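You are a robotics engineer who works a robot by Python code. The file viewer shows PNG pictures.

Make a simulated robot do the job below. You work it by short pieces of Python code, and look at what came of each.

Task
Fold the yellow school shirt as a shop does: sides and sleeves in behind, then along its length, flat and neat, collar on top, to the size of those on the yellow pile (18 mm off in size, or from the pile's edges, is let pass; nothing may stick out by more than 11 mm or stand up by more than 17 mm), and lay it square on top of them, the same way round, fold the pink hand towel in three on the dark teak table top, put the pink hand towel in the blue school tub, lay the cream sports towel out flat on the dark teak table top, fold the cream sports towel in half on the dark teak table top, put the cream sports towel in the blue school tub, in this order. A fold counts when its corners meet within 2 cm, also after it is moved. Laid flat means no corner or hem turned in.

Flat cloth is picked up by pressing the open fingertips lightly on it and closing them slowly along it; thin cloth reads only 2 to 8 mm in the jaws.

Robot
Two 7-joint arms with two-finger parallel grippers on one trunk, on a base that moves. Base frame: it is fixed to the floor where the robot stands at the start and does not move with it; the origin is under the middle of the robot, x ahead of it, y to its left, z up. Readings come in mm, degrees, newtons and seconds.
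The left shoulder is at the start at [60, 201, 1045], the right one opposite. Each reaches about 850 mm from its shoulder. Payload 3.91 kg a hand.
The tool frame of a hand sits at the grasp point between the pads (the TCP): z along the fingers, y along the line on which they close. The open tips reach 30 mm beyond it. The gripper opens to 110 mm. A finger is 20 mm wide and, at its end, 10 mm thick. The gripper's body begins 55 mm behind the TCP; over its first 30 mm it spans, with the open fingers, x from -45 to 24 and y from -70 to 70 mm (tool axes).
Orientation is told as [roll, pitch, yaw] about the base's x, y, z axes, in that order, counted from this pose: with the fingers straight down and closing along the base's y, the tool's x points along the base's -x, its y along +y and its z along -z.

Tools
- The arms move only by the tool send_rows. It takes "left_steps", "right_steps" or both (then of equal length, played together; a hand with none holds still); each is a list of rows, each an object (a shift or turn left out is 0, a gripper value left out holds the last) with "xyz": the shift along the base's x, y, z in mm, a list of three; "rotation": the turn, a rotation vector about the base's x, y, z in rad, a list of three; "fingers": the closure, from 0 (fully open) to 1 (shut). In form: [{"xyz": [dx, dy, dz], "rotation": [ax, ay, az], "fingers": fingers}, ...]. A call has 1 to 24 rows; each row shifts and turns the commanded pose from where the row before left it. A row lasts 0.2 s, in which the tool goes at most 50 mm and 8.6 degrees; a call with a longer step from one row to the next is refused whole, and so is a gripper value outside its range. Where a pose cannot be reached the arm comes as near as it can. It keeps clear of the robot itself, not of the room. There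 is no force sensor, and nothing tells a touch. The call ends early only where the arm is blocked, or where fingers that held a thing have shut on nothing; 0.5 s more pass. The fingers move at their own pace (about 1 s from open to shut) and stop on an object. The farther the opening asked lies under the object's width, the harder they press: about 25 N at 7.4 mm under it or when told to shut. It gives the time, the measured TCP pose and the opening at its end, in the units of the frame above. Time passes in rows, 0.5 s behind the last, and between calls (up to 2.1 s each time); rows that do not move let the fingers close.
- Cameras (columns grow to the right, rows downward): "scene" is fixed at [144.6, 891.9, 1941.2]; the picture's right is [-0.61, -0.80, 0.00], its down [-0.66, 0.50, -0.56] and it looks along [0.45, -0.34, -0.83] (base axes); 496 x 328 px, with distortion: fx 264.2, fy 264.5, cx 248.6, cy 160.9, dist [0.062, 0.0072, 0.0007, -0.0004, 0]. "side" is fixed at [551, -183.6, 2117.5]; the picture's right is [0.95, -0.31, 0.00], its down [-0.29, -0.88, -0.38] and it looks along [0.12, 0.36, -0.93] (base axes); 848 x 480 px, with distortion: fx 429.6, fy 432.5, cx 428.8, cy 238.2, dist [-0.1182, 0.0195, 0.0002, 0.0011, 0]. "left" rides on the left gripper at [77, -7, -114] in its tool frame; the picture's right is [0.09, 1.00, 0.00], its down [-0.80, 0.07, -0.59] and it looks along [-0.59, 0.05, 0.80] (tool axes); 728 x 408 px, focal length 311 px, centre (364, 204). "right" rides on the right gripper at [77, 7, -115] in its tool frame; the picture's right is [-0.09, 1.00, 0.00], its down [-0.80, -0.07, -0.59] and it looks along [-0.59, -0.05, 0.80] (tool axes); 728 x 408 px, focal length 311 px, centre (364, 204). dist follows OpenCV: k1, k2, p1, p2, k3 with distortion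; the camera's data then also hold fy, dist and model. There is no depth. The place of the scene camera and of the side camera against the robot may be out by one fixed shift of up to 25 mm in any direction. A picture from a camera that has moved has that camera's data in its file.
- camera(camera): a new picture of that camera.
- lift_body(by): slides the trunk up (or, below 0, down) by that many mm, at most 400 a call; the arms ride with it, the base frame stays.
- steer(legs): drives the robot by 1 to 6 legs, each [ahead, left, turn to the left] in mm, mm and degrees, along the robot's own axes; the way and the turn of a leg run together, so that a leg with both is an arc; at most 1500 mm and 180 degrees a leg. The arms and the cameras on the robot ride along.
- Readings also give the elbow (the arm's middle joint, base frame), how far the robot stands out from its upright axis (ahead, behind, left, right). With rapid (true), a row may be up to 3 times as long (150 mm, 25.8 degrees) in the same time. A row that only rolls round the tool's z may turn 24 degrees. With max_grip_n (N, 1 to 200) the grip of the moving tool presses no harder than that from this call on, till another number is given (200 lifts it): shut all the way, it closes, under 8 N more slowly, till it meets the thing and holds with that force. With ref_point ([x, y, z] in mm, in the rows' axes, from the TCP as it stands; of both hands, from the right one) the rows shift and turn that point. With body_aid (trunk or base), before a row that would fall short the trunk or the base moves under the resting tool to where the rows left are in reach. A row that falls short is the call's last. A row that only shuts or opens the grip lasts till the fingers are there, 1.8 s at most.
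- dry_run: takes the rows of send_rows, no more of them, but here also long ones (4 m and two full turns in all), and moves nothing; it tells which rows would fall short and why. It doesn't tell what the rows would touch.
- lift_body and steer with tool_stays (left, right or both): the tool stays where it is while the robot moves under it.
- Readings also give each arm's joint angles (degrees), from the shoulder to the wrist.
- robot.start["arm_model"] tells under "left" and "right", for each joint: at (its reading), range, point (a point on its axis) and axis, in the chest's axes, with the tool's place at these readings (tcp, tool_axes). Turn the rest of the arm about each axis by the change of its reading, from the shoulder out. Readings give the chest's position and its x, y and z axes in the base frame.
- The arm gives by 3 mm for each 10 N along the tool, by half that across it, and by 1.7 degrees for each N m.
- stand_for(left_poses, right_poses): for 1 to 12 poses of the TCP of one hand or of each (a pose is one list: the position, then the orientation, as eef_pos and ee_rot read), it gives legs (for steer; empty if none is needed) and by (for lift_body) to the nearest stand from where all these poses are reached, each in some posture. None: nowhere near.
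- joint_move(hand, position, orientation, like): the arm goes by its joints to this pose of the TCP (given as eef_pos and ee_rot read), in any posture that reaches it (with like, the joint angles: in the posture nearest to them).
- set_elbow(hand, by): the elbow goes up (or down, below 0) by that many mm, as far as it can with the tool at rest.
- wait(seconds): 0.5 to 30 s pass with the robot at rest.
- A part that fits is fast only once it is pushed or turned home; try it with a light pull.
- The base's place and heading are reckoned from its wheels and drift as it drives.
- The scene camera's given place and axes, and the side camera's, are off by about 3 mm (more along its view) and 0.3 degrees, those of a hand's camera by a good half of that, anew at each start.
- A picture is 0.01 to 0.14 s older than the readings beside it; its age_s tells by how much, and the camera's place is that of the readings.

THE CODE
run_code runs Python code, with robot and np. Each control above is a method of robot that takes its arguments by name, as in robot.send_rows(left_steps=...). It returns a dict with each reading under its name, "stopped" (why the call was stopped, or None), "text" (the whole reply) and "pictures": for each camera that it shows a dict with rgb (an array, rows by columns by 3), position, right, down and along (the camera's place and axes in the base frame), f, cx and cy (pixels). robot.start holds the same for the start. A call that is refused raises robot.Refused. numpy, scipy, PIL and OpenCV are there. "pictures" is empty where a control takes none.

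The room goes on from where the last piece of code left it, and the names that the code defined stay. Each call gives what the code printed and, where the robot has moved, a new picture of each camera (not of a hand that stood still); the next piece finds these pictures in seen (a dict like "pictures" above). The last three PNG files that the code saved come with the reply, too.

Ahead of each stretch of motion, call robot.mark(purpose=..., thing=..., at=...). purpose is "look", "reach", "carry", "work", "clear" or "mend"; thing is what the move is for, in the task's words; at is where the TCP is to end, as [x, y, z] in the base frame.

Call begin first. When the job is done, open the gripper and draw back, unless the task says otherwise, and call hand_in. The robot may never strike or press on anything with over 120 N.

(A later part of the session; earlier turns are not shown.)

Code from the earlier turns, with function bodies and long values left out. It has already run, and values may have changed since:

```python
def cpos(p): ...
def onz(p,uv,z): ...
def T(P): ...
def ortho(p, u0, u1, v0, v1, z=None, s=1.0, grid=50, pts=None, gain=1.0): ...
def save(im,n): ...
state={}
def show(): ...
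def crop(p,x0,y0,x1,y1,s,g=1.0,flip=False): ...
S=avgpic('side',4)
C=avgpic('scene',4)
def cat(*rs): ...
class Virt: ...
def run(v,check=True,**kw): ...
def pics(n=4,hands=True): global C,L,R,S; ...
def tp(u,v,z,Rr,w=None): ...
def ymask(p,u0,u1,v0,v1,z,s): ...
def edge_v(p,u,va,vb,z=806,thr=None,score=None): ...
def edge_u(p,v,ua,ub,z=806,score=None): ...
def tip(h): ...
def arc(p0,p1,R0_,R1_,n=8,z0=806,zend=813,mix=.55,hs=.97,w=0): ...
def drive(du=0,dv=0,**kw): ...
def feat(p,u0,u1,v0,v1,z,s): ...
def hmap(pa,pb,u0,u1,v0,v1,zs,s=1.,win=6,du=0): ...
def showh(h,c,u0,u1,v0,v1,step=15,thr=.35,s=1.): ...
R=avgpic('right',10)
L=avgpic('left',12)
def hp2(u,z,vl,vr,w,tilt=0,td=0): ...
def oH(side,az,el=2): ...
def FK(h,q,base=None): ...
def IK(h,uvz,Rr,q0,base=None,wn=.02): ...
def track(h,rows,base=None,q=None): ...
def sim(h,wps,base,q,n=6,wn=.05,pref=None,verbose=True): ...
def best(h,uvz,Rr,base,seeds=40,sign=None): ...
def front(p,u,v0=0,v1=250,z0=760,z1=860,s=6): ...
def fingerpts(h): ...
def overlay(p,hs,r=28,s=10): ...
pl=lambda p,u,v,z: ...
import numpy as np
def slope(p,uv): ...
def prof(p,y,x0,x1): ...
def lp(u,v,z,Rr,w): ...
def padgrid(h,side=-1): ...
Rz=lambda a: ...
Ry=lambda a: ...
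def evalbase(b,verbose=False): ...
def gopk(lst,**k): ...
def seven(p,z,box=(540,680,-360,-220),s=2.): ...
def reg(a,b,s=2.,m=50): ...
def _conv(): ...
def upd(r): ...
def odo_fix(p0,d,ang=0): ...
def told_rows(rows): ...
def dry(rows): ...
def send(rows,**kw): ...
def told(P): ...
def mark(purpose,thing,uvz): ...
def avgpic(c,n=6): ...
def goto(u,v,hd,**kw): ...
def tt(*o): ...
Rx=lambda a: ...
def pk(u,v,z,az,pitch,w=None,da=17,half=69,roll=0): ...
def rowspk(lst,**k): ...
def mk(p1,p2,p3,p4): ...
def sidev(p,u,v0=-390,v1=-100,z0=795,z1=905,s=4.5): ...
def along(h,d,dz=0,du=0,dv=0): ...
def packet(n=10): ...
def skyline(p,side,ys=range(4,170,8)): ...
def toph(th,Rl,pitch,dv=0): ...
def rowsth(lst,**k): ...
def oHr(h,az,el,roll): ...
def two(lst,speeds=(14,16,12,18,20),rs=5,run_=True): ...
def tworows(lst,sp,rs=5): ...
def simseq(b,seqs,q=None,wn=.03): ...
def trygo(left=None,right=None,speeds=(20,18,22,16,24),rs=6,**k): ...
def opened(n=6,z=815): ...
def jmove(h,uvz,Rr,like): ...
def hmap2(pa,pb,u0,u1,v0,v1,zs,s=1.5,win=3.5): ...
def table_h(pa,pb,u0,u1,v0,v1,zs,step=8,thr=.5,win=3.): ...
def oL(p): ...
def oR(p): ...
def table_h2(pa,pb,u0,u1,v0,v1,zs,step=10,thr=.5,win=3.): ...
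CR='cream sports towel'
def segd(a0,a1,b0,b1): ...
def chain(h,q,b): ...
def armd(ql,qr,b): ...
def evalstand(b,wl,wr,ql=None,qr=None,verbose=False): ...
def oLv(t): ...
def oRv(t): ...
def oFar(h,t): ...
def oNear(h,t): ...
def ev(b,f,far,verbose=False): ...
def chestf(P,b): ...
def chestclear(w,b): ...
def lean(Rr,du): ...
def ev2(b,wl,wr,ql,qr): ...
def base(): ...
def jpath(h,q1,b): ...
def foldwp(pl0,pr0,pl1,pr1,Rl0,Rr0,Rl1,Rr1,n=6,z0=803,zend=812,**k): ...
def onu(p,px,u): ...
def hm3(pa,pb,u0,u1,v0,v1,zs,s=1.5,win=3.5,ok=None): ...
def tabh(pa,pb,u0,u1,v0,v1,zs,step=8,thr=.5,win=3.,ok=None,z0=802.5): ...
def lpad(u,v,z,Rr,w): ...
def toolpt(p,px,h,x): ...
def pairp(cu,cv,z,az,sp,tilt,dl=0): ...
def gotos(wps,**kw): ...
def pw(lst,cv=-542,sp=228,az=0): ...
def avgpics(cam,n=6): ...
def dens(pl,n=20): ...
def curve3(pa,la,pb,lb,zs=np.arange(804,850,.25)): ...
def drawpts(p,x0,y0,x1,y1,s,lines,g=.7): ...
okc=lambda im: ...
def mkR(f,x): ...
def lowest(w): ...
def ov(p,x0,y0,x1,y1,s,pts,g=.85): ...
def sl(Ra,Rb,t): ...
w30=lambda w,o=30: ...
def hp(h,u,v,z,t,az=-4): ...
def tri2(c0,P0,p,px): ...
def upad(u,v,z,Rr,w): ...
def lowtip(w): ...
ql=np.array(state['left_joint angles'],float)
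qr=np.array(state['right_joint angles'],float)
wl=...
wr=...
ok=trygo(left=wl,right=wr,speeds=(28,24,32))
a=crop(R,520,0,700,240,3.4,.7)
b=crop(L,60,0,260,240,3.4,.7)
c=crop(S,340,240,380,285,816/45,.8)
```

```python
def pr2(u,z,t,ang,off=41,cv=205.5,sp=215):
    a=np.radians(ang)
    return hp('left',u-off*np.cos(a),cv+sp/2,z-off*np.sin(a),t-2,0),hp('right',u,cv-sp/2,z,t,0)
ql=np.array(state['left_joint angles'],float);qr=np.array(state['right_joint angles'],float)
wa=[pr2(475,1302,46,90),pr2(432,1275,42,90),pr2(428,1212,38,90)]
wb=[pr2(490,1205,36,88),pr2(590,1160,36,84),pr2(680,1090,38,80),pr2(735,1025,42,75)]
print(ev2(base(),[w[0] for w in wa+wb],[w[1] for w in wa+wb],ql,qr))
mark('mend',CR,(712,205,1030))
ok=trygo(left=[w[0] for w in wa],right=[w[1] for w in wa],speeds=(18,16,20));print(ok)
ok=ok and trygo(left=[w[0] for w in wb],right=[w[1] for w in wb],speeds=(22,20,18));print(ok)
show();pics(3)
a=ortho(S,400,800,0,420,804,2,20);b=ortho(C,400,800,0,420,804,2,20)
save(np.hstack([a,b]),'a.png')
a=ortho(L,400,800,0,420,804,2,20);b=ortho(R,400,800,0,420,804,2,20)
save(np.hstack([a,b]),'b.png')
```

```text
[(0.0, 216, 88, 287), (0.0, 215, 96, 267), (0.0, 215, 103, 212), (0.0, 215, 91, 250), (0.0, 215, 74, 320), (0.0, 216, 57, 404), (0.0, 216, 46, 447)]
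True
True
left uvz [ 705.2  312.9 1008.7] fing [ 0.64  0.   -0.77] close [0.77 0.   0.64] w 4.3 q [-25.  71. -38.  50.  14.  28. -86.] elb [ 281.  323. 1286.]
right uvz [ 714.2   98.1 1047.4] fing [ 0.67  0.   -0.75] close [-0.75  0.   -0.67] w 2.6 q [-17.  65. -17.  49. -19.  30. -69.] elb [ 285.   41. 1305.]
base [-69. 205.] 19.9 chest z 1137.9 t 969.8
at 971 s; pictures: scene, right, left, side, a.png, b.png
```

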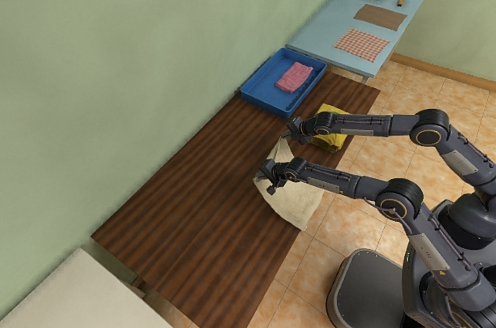

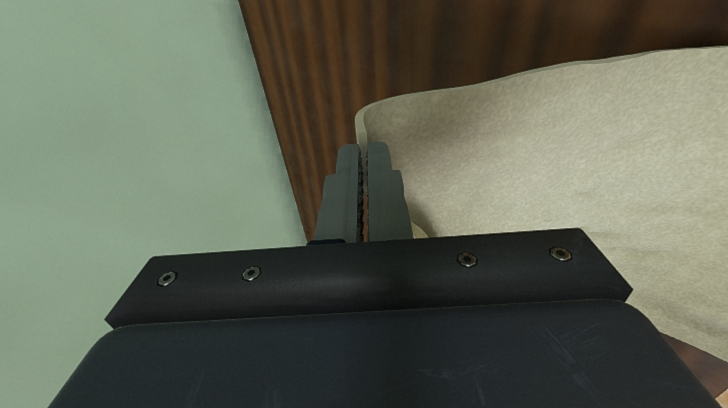

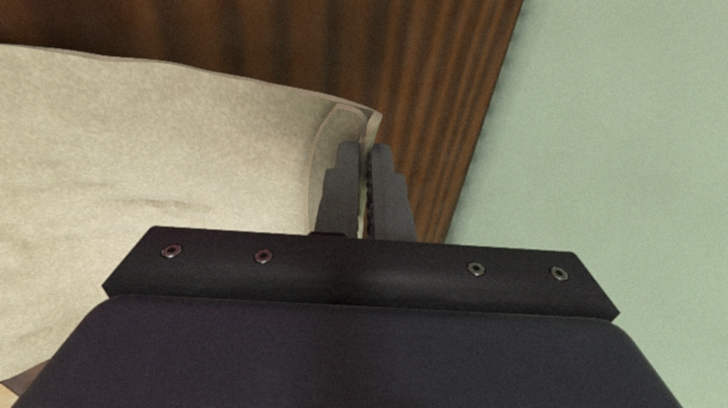

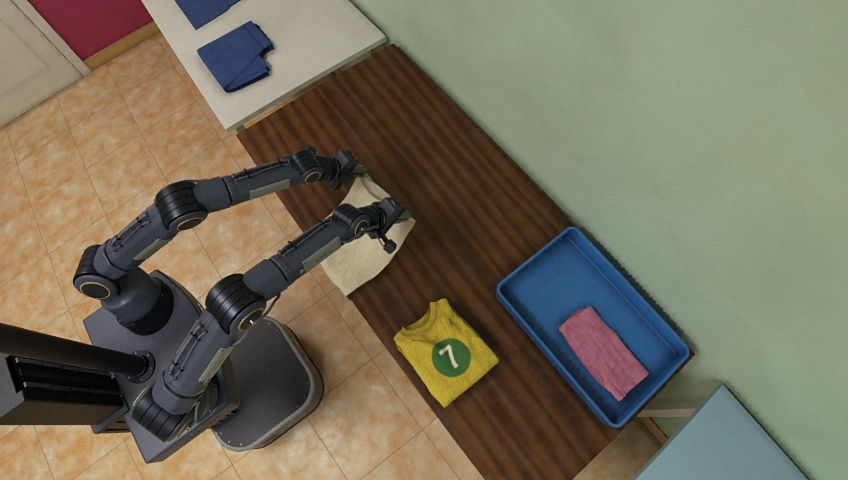

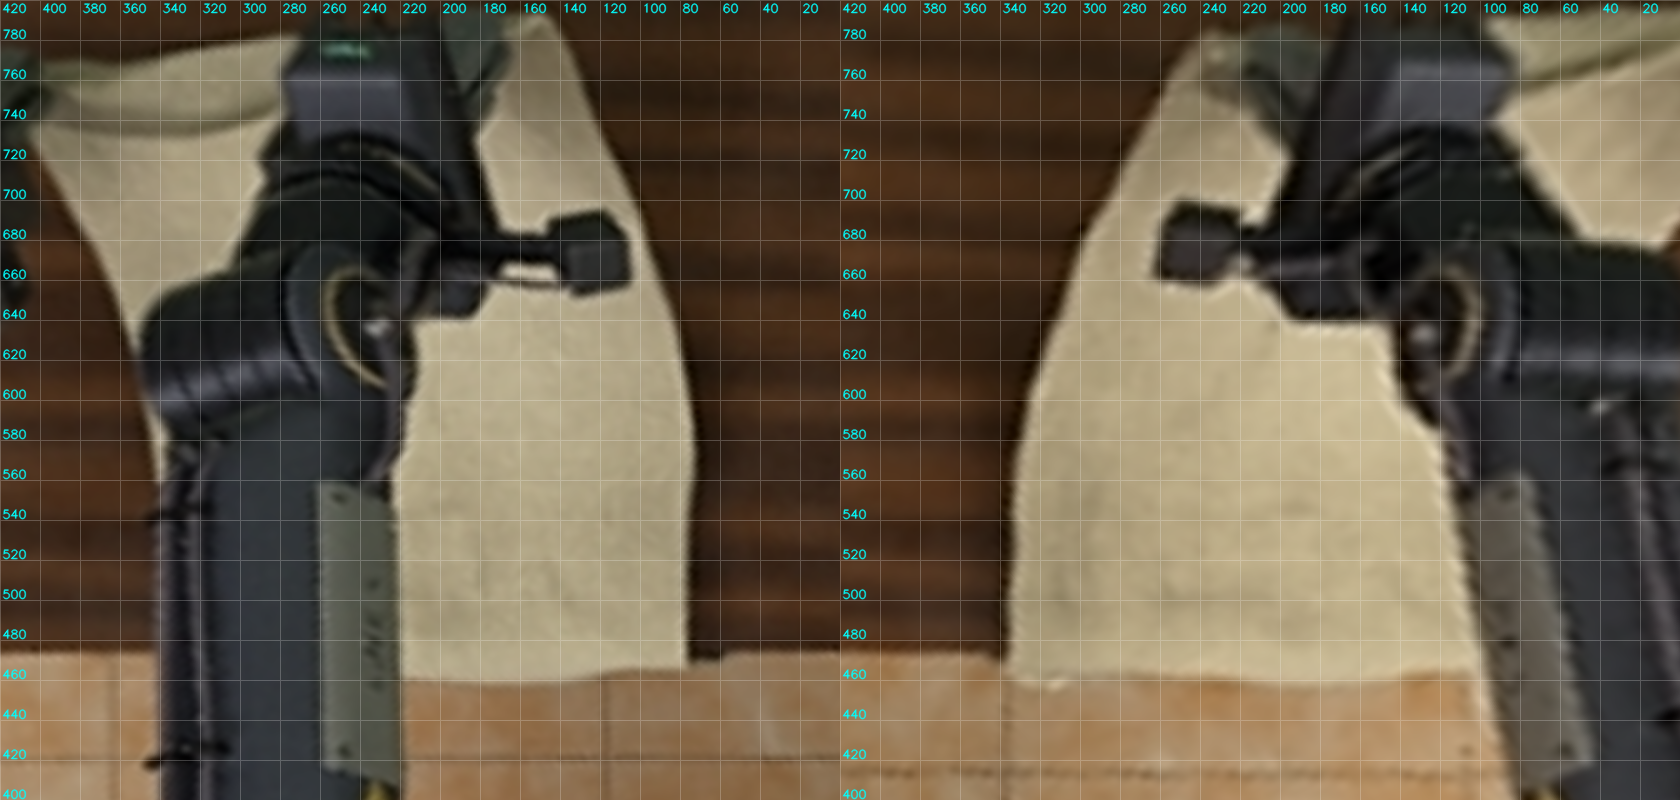

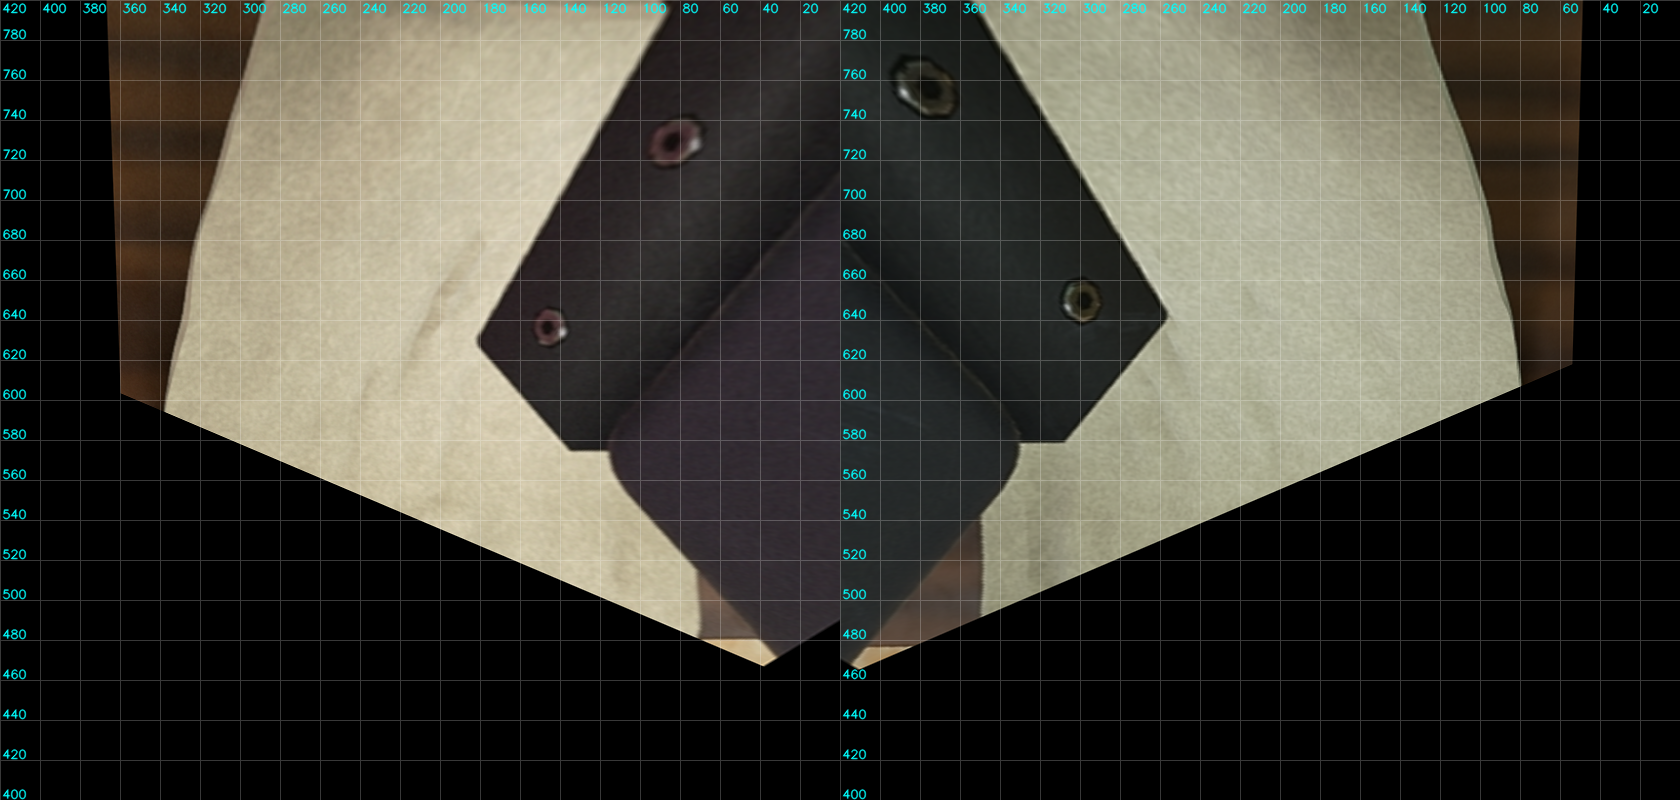

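```python
def pr3(u,z,tl,tr,ang,off=40,cv=207,sp=217):
    a=np.radians(ang)
    return hp('left',u-off*np.cos(a),cv+sp/2,z-off*np.sin(a),tl,0),hp('right',u,cv-sp/2,z,tr,0)
ql=np.array(state['left_joint angles'],float);qr=np.array(state['right_joint angles'],float)
wa=[pr3(722,1008,38,42,88,cv=206,sp=215),pr3(625,950,28,40,112),pr3(545,880,18,40,145,cv=208),pr3(500,845,10,40,170,cv=209)]
print(ev2(base(),[w[0] for w in wa],[w[1] for w in wa],ql,qr))
mark('work',CR,(500,208,865))
ok=trygo(left=[w[0] for w in wa],right=[w[1] for w in wa],speeds=(20,18,22));print(ok)
show();pics(3)
a=ortho(S,420,760,20,400,806,2.4,20);b=ortho(C,420,760,20,400,806,2.4,20)
save(np.hstack([a,b]),'a.png')
a=ortho(L,420,720,220,400,805,3.2,20);b=ortho(R,420,720,20,200,805,3.2,20)
save(np.hstack([a,b]),'b.png')
```

```text
[(0.0, 215, 47, 440), (0.0, 217, 65, 347), (0.0, 192, 71, 267), (0.0, 166, 73, 222)]
True
left uvz [534.3 317.7 867.9] fing [ 0.17  0.   -0.99] close [0.99 0.   0.17] w 4.3 q [-26.  70. -32.  74.  14.  35. -89.] elb [ 277.  321. 1293.]
right uvz [479.5 100.9 868.9] fing [ 0.64  0.   -0.77] close [-0.77  0.   -0.64] w 2.6 q [-42.  72. -42. 108.  -9. -22. -52.] elb [ 232.  172. 1309.]
base [-69. 205.] 19.9 chest z 1137.7 t 974.3
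at 974 s; pictures: scene, right, left, side, a.png, b.png
```

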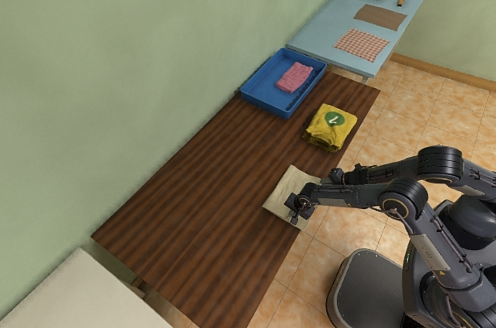

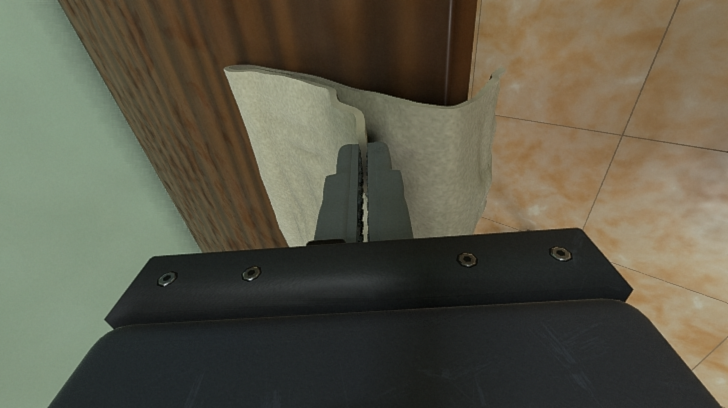

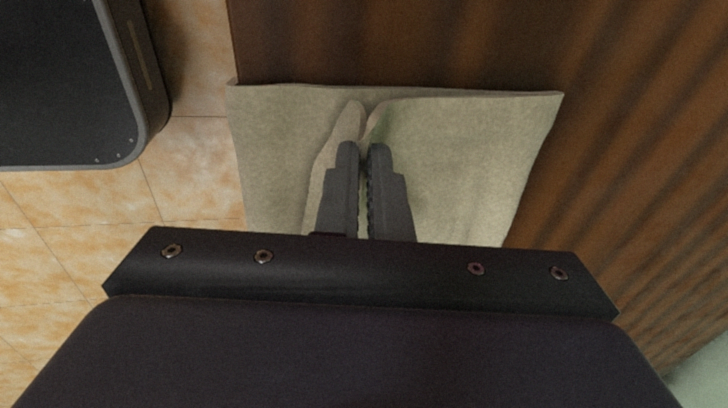

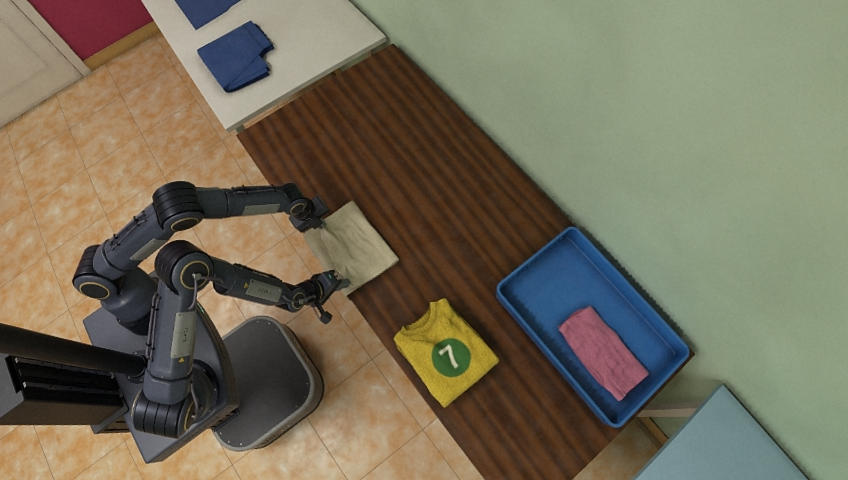

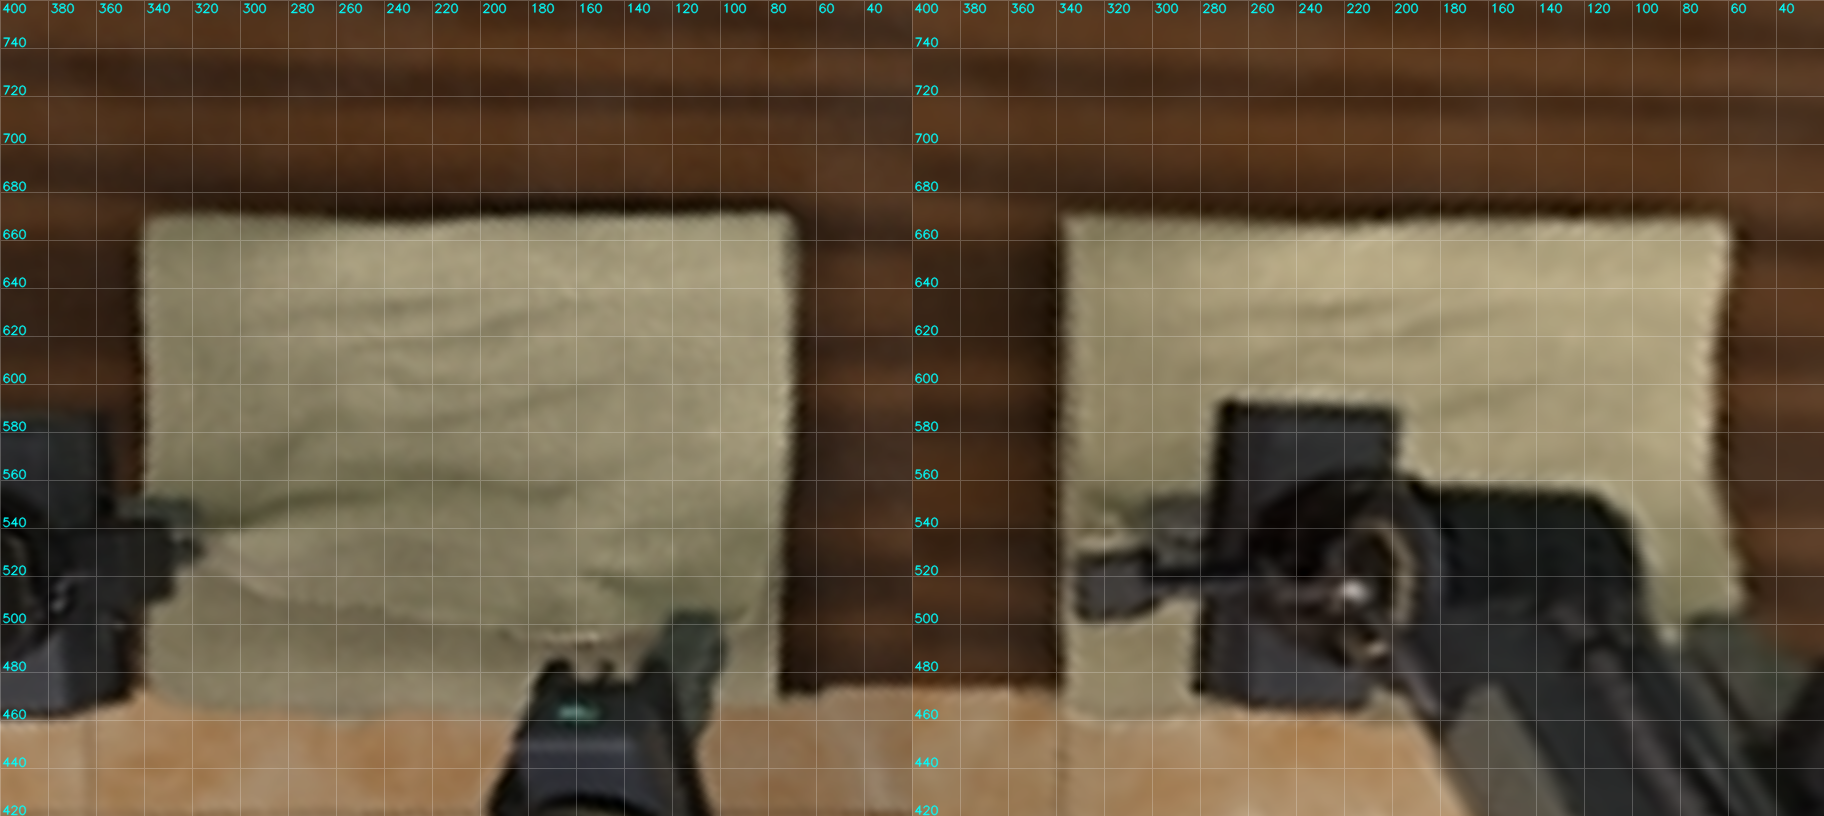

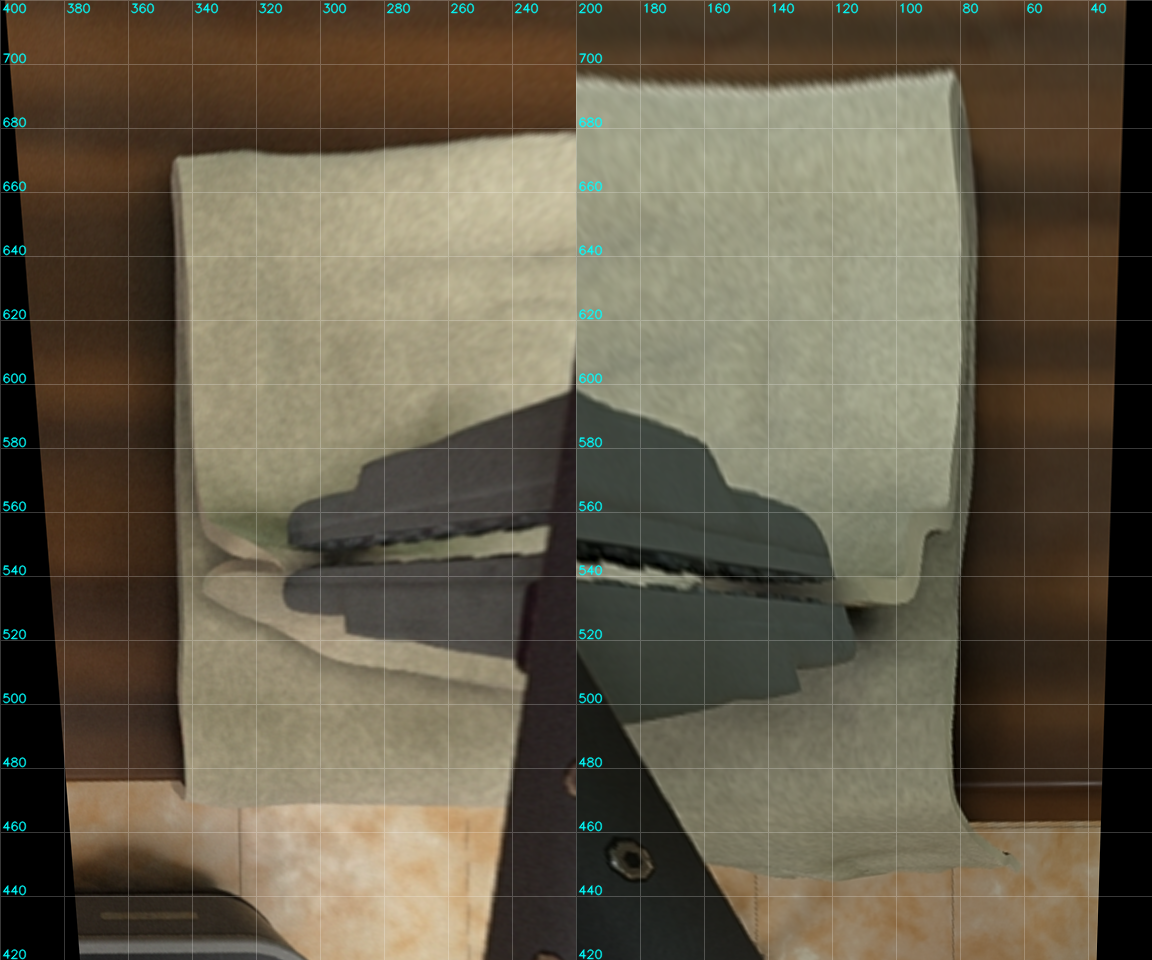

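```python
save(np.hstack([crop(L,190,50,400,230,4.4,.7),crop(R,320,50,530,230,4.4,.7)]),'a.png')
print(T(cpos(R)),T(cpos(L)),T(cpos(S)),T(cpos(C)))
for u in(458,463,468): print(u,[onu(R,px,u).tolist() for px in((500,69),(495,120),(491,180),(480,220))])
save(np.hstack([crop(C,280,195,320,240,16,.8),crop(S,325,265,370,310,16,.8)]),'b.png')
```

```text
[401.11  23.   951.8 ] [507.88 394.09 979.1 ] [ 467.55 -347.85 2104.04] [ 439.12  797.56 1922.22]
458 [[458.0, 68.7, 780.1], [458.0, 97.8, 774.6], [458.0, 145.9, 761.7], [458.0, 175.9, 770.4]]
463 [[463.0, 72.7, 765.0], [463.0, 104.4, 759.0], [463.0, 156.7, 745.0], [463.0, 189.4, 754.4]]
468 [[468.0, 76.7, 750.0], [468.0, 111.0, 743.4], [468.0, 167.5, 728.3], [468.0, 202.8, 738.5]]
at 974 s; pictures: a.png, b.png
```

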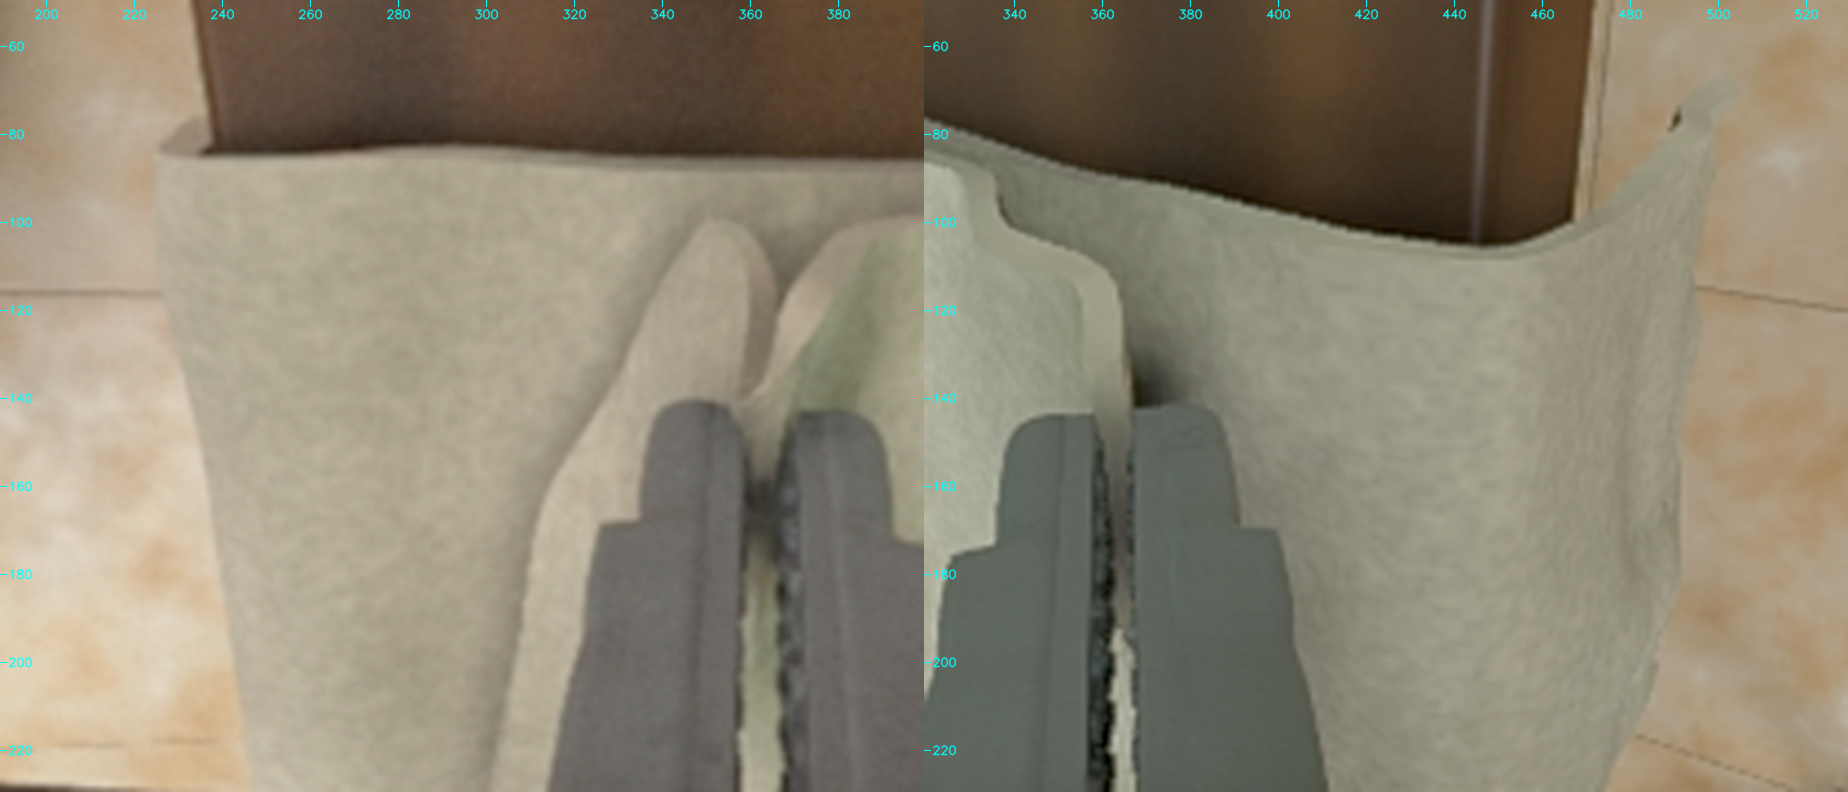

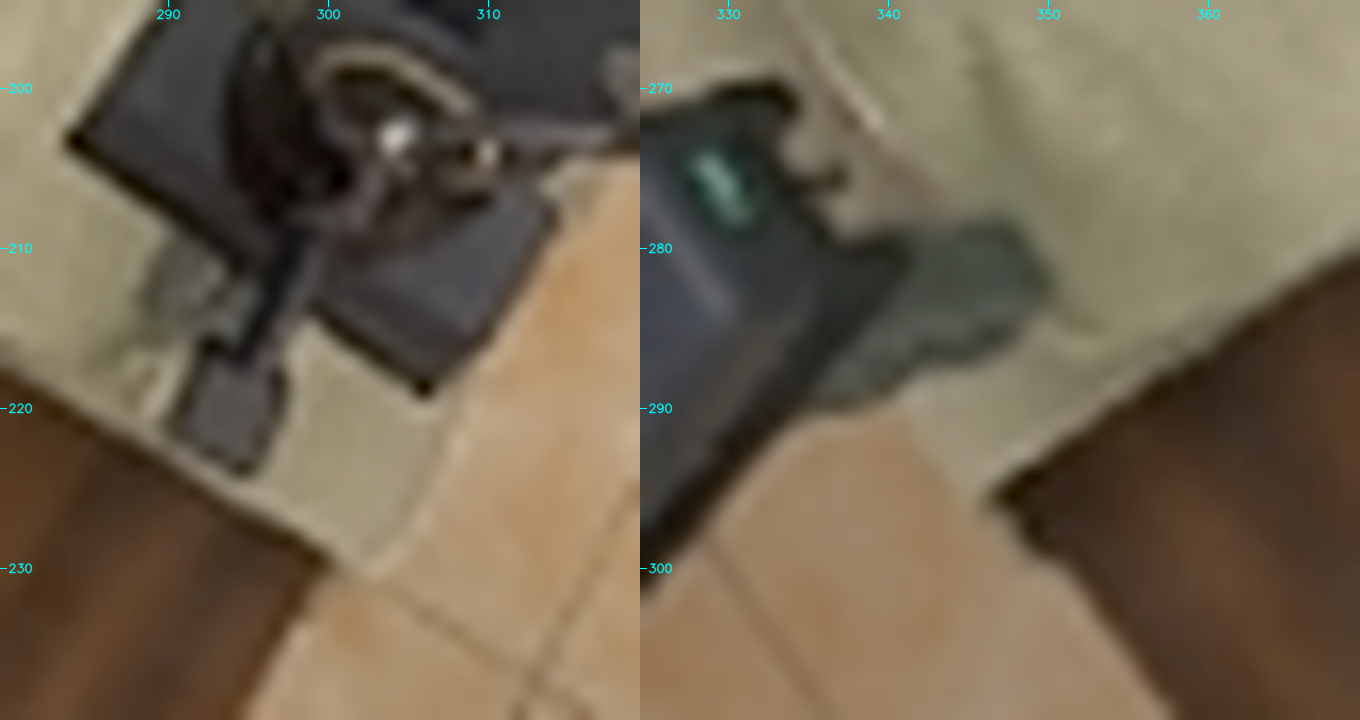

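```python
ql=np.array(state['left_joint angles'],float);qr=np.array(state['right_joint angles'],float)
wa=[pr3(555,890,20,40,145,cv=208),pr3(640,965,32,42,110),pr3(722,1022,42,46,85,cv=207,sp=215),pr3(768,1045,50,50,75,cv=207,sp=215)]
print(ev2(base(),[w[0] for w in wa],[w[1] for w in wa],ql,qr))
mark('mend',CR,(742,207,1045))
ok=trygo(left=[w[0] for w in wa],right=[w[1] for w in wa],speeds=(24,20,22));print(ok)
show();pics(3)
a=ortho(S,420,700,20,400,805,2.4,20);b=ortho(C,420,700,20,400,805,2.4,20)
save(np.hstack([a,b]),'a.png')
```

```text
[(0.0, 195, 71, 277), (0.0, 217, 65, 358), (0.0, 215, 53, 433), (0.0, 218, 42, 463)]
True
left uvz [ 734.6  314.6 1026.2] fing [ 0.77  0.   -0.64] close [0.64 0.   0.77] w 4.2 q [-24.  72. -38.  49.  13.  18. -85.] elb [ 285.  324. 1279.]
right uvz [ 744.5   99.5 1064.4] fing [ 0.77 -0.   -0.64] close [-0.64  0.   -0.77] w 2.6 q [-17.  67. -19.  45. -22.  24. -65.] elb [ 290.   48. 1292.]
base [-69. 205.] 19.9 chest z 1137.6 t 977.7
at 979 s; pictures: scene, right, left, side, a.png
```

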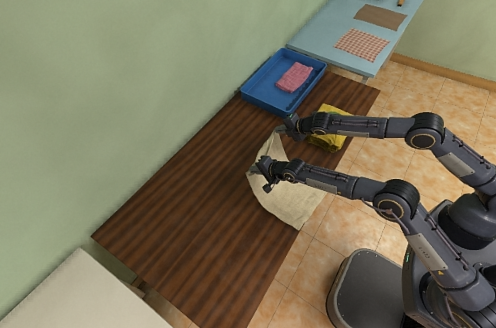

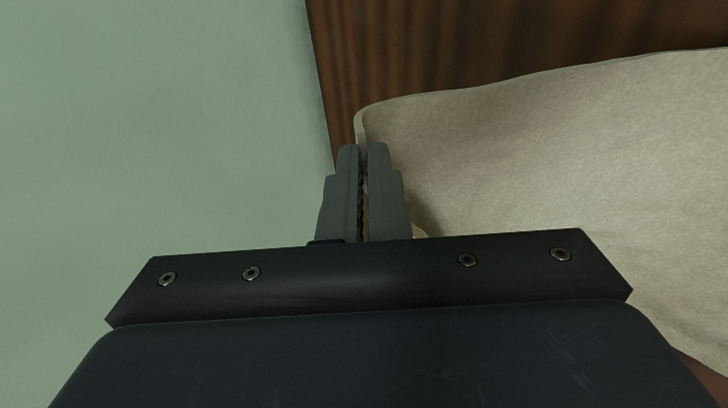

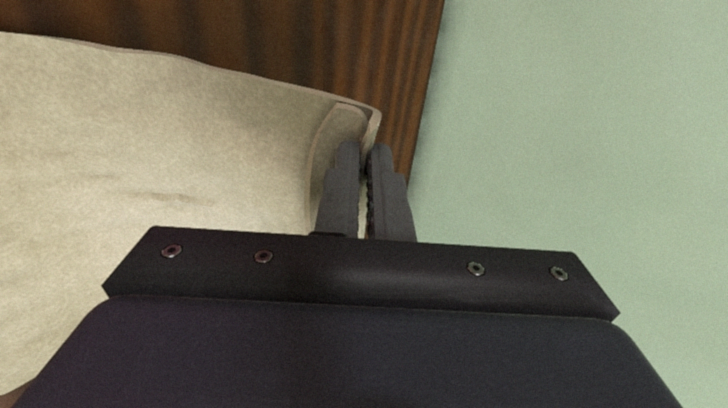

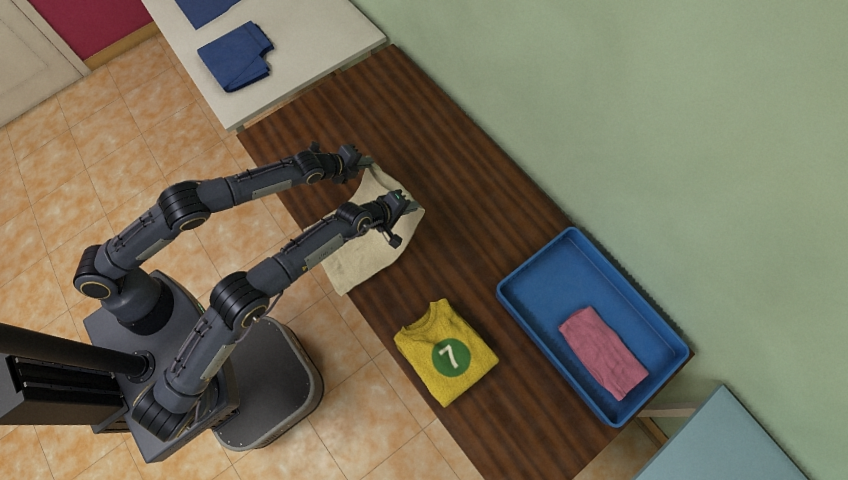

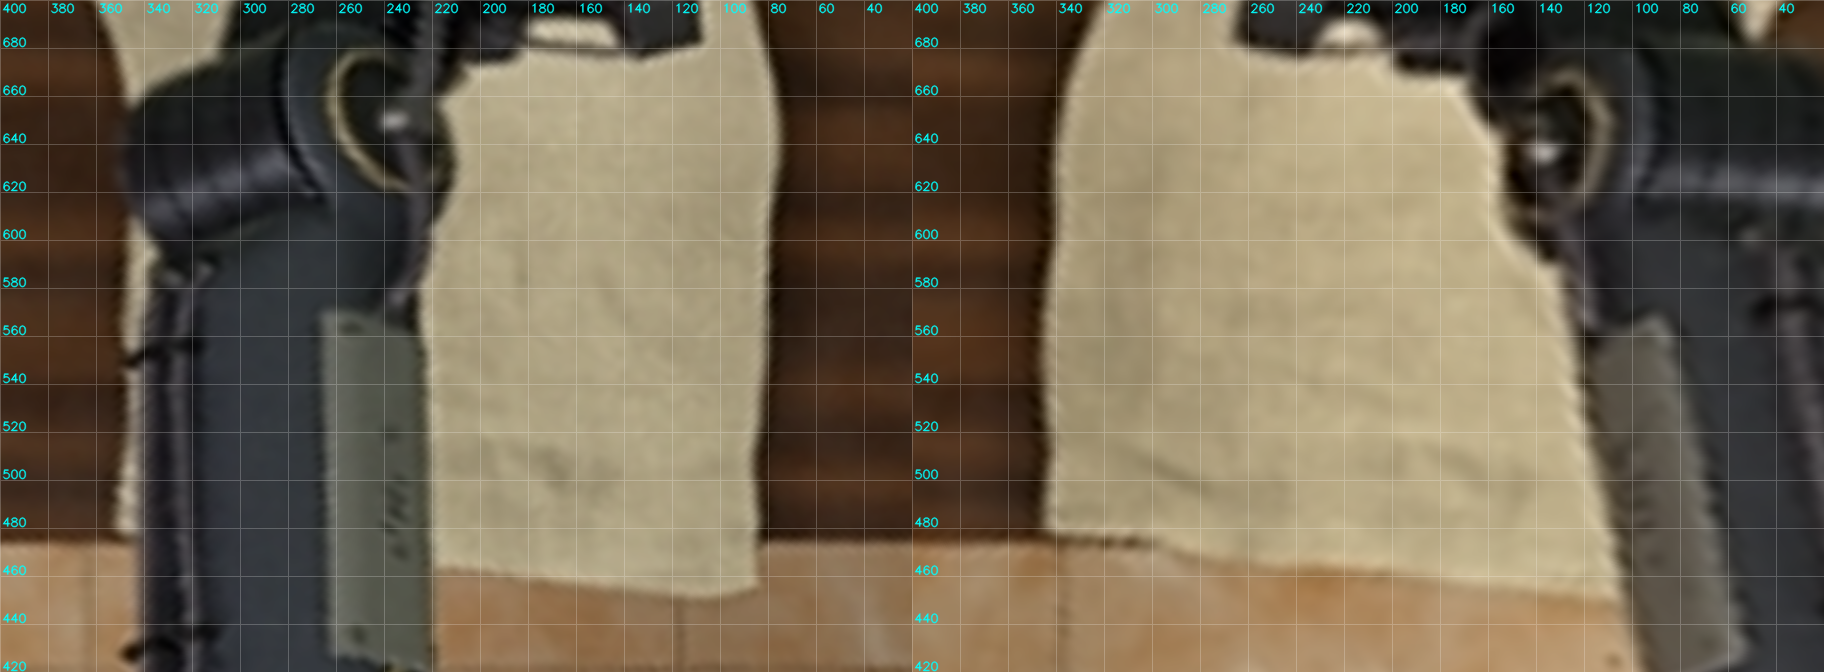

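```python
ql=np.array(state['left_joint angles'],float);qr=np.array(state['right_joint angles'],float)
wl=[hp('left',742,316,962,42,0),hp('left',668,319,905,28,-2),hp('left',598,322,862,16,-4),hp('left',550,324,836,8,-5)]
wr=[hp('right',735,103,1010,46,0),hp('right',630,106,940,42,-2),hp('right',540,108,872,40,-4),hp('right',488,110,836,40,-5)]
print([round(np.linalg.norm(np.array(a[0])+30*T(a[1][:,2])-np.array(b[0])-30*T(b[1][:,2]))) for a,b in zip(wl,wr)])
print(ev2(base(),wl,wr,ql,qr))
mark('work',CR,(505,217,862))
ok=trygo(left=wl,right=wr,speeds=(20,18,22));print(ok)
show();pics(3)
a=ortho(S,420,760,20,400,806,2.4,20);b=ortho(C,420,760,20,400,806,2.4,20)
save(np.hstack([a,b]),'a.png')
save(np.hstack([crop(L,220,50,430,230,4.4,.7),crop(R,300,50,510,230,4.4,.7)]),'b.png')
```

```text
[218, 219, 222, 223]
[(0.0, 213, 44, 446), (0.0, 214, 55, 346), (0.0, 180, 63, 259), (0.0, 147, 68, 207)]
True
left uvz [546.1 324.6 866.2] fing [ 0.14 -0.02 -0.99] close [ 0.99 -0.08  0.14] w 4.2 q [-23.  71. -31.  69.  14.  39. -95.] elb [ 286.  332. 1282.]
right uvz [468.2 111.7 859.9] fing [ 0.64 -0.05 -0.77] close [-0.76  0.06 -0.64] w 2.6 q [-48.  77. -45. 108.  -4. -21. -45.] elb [ 212.  210. 1292.]
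base [-69. 205.] 19.9 chest z 1137.3 t 982.9
at 983 s; pictures: scene, right, left, side, a.png, b.png
```

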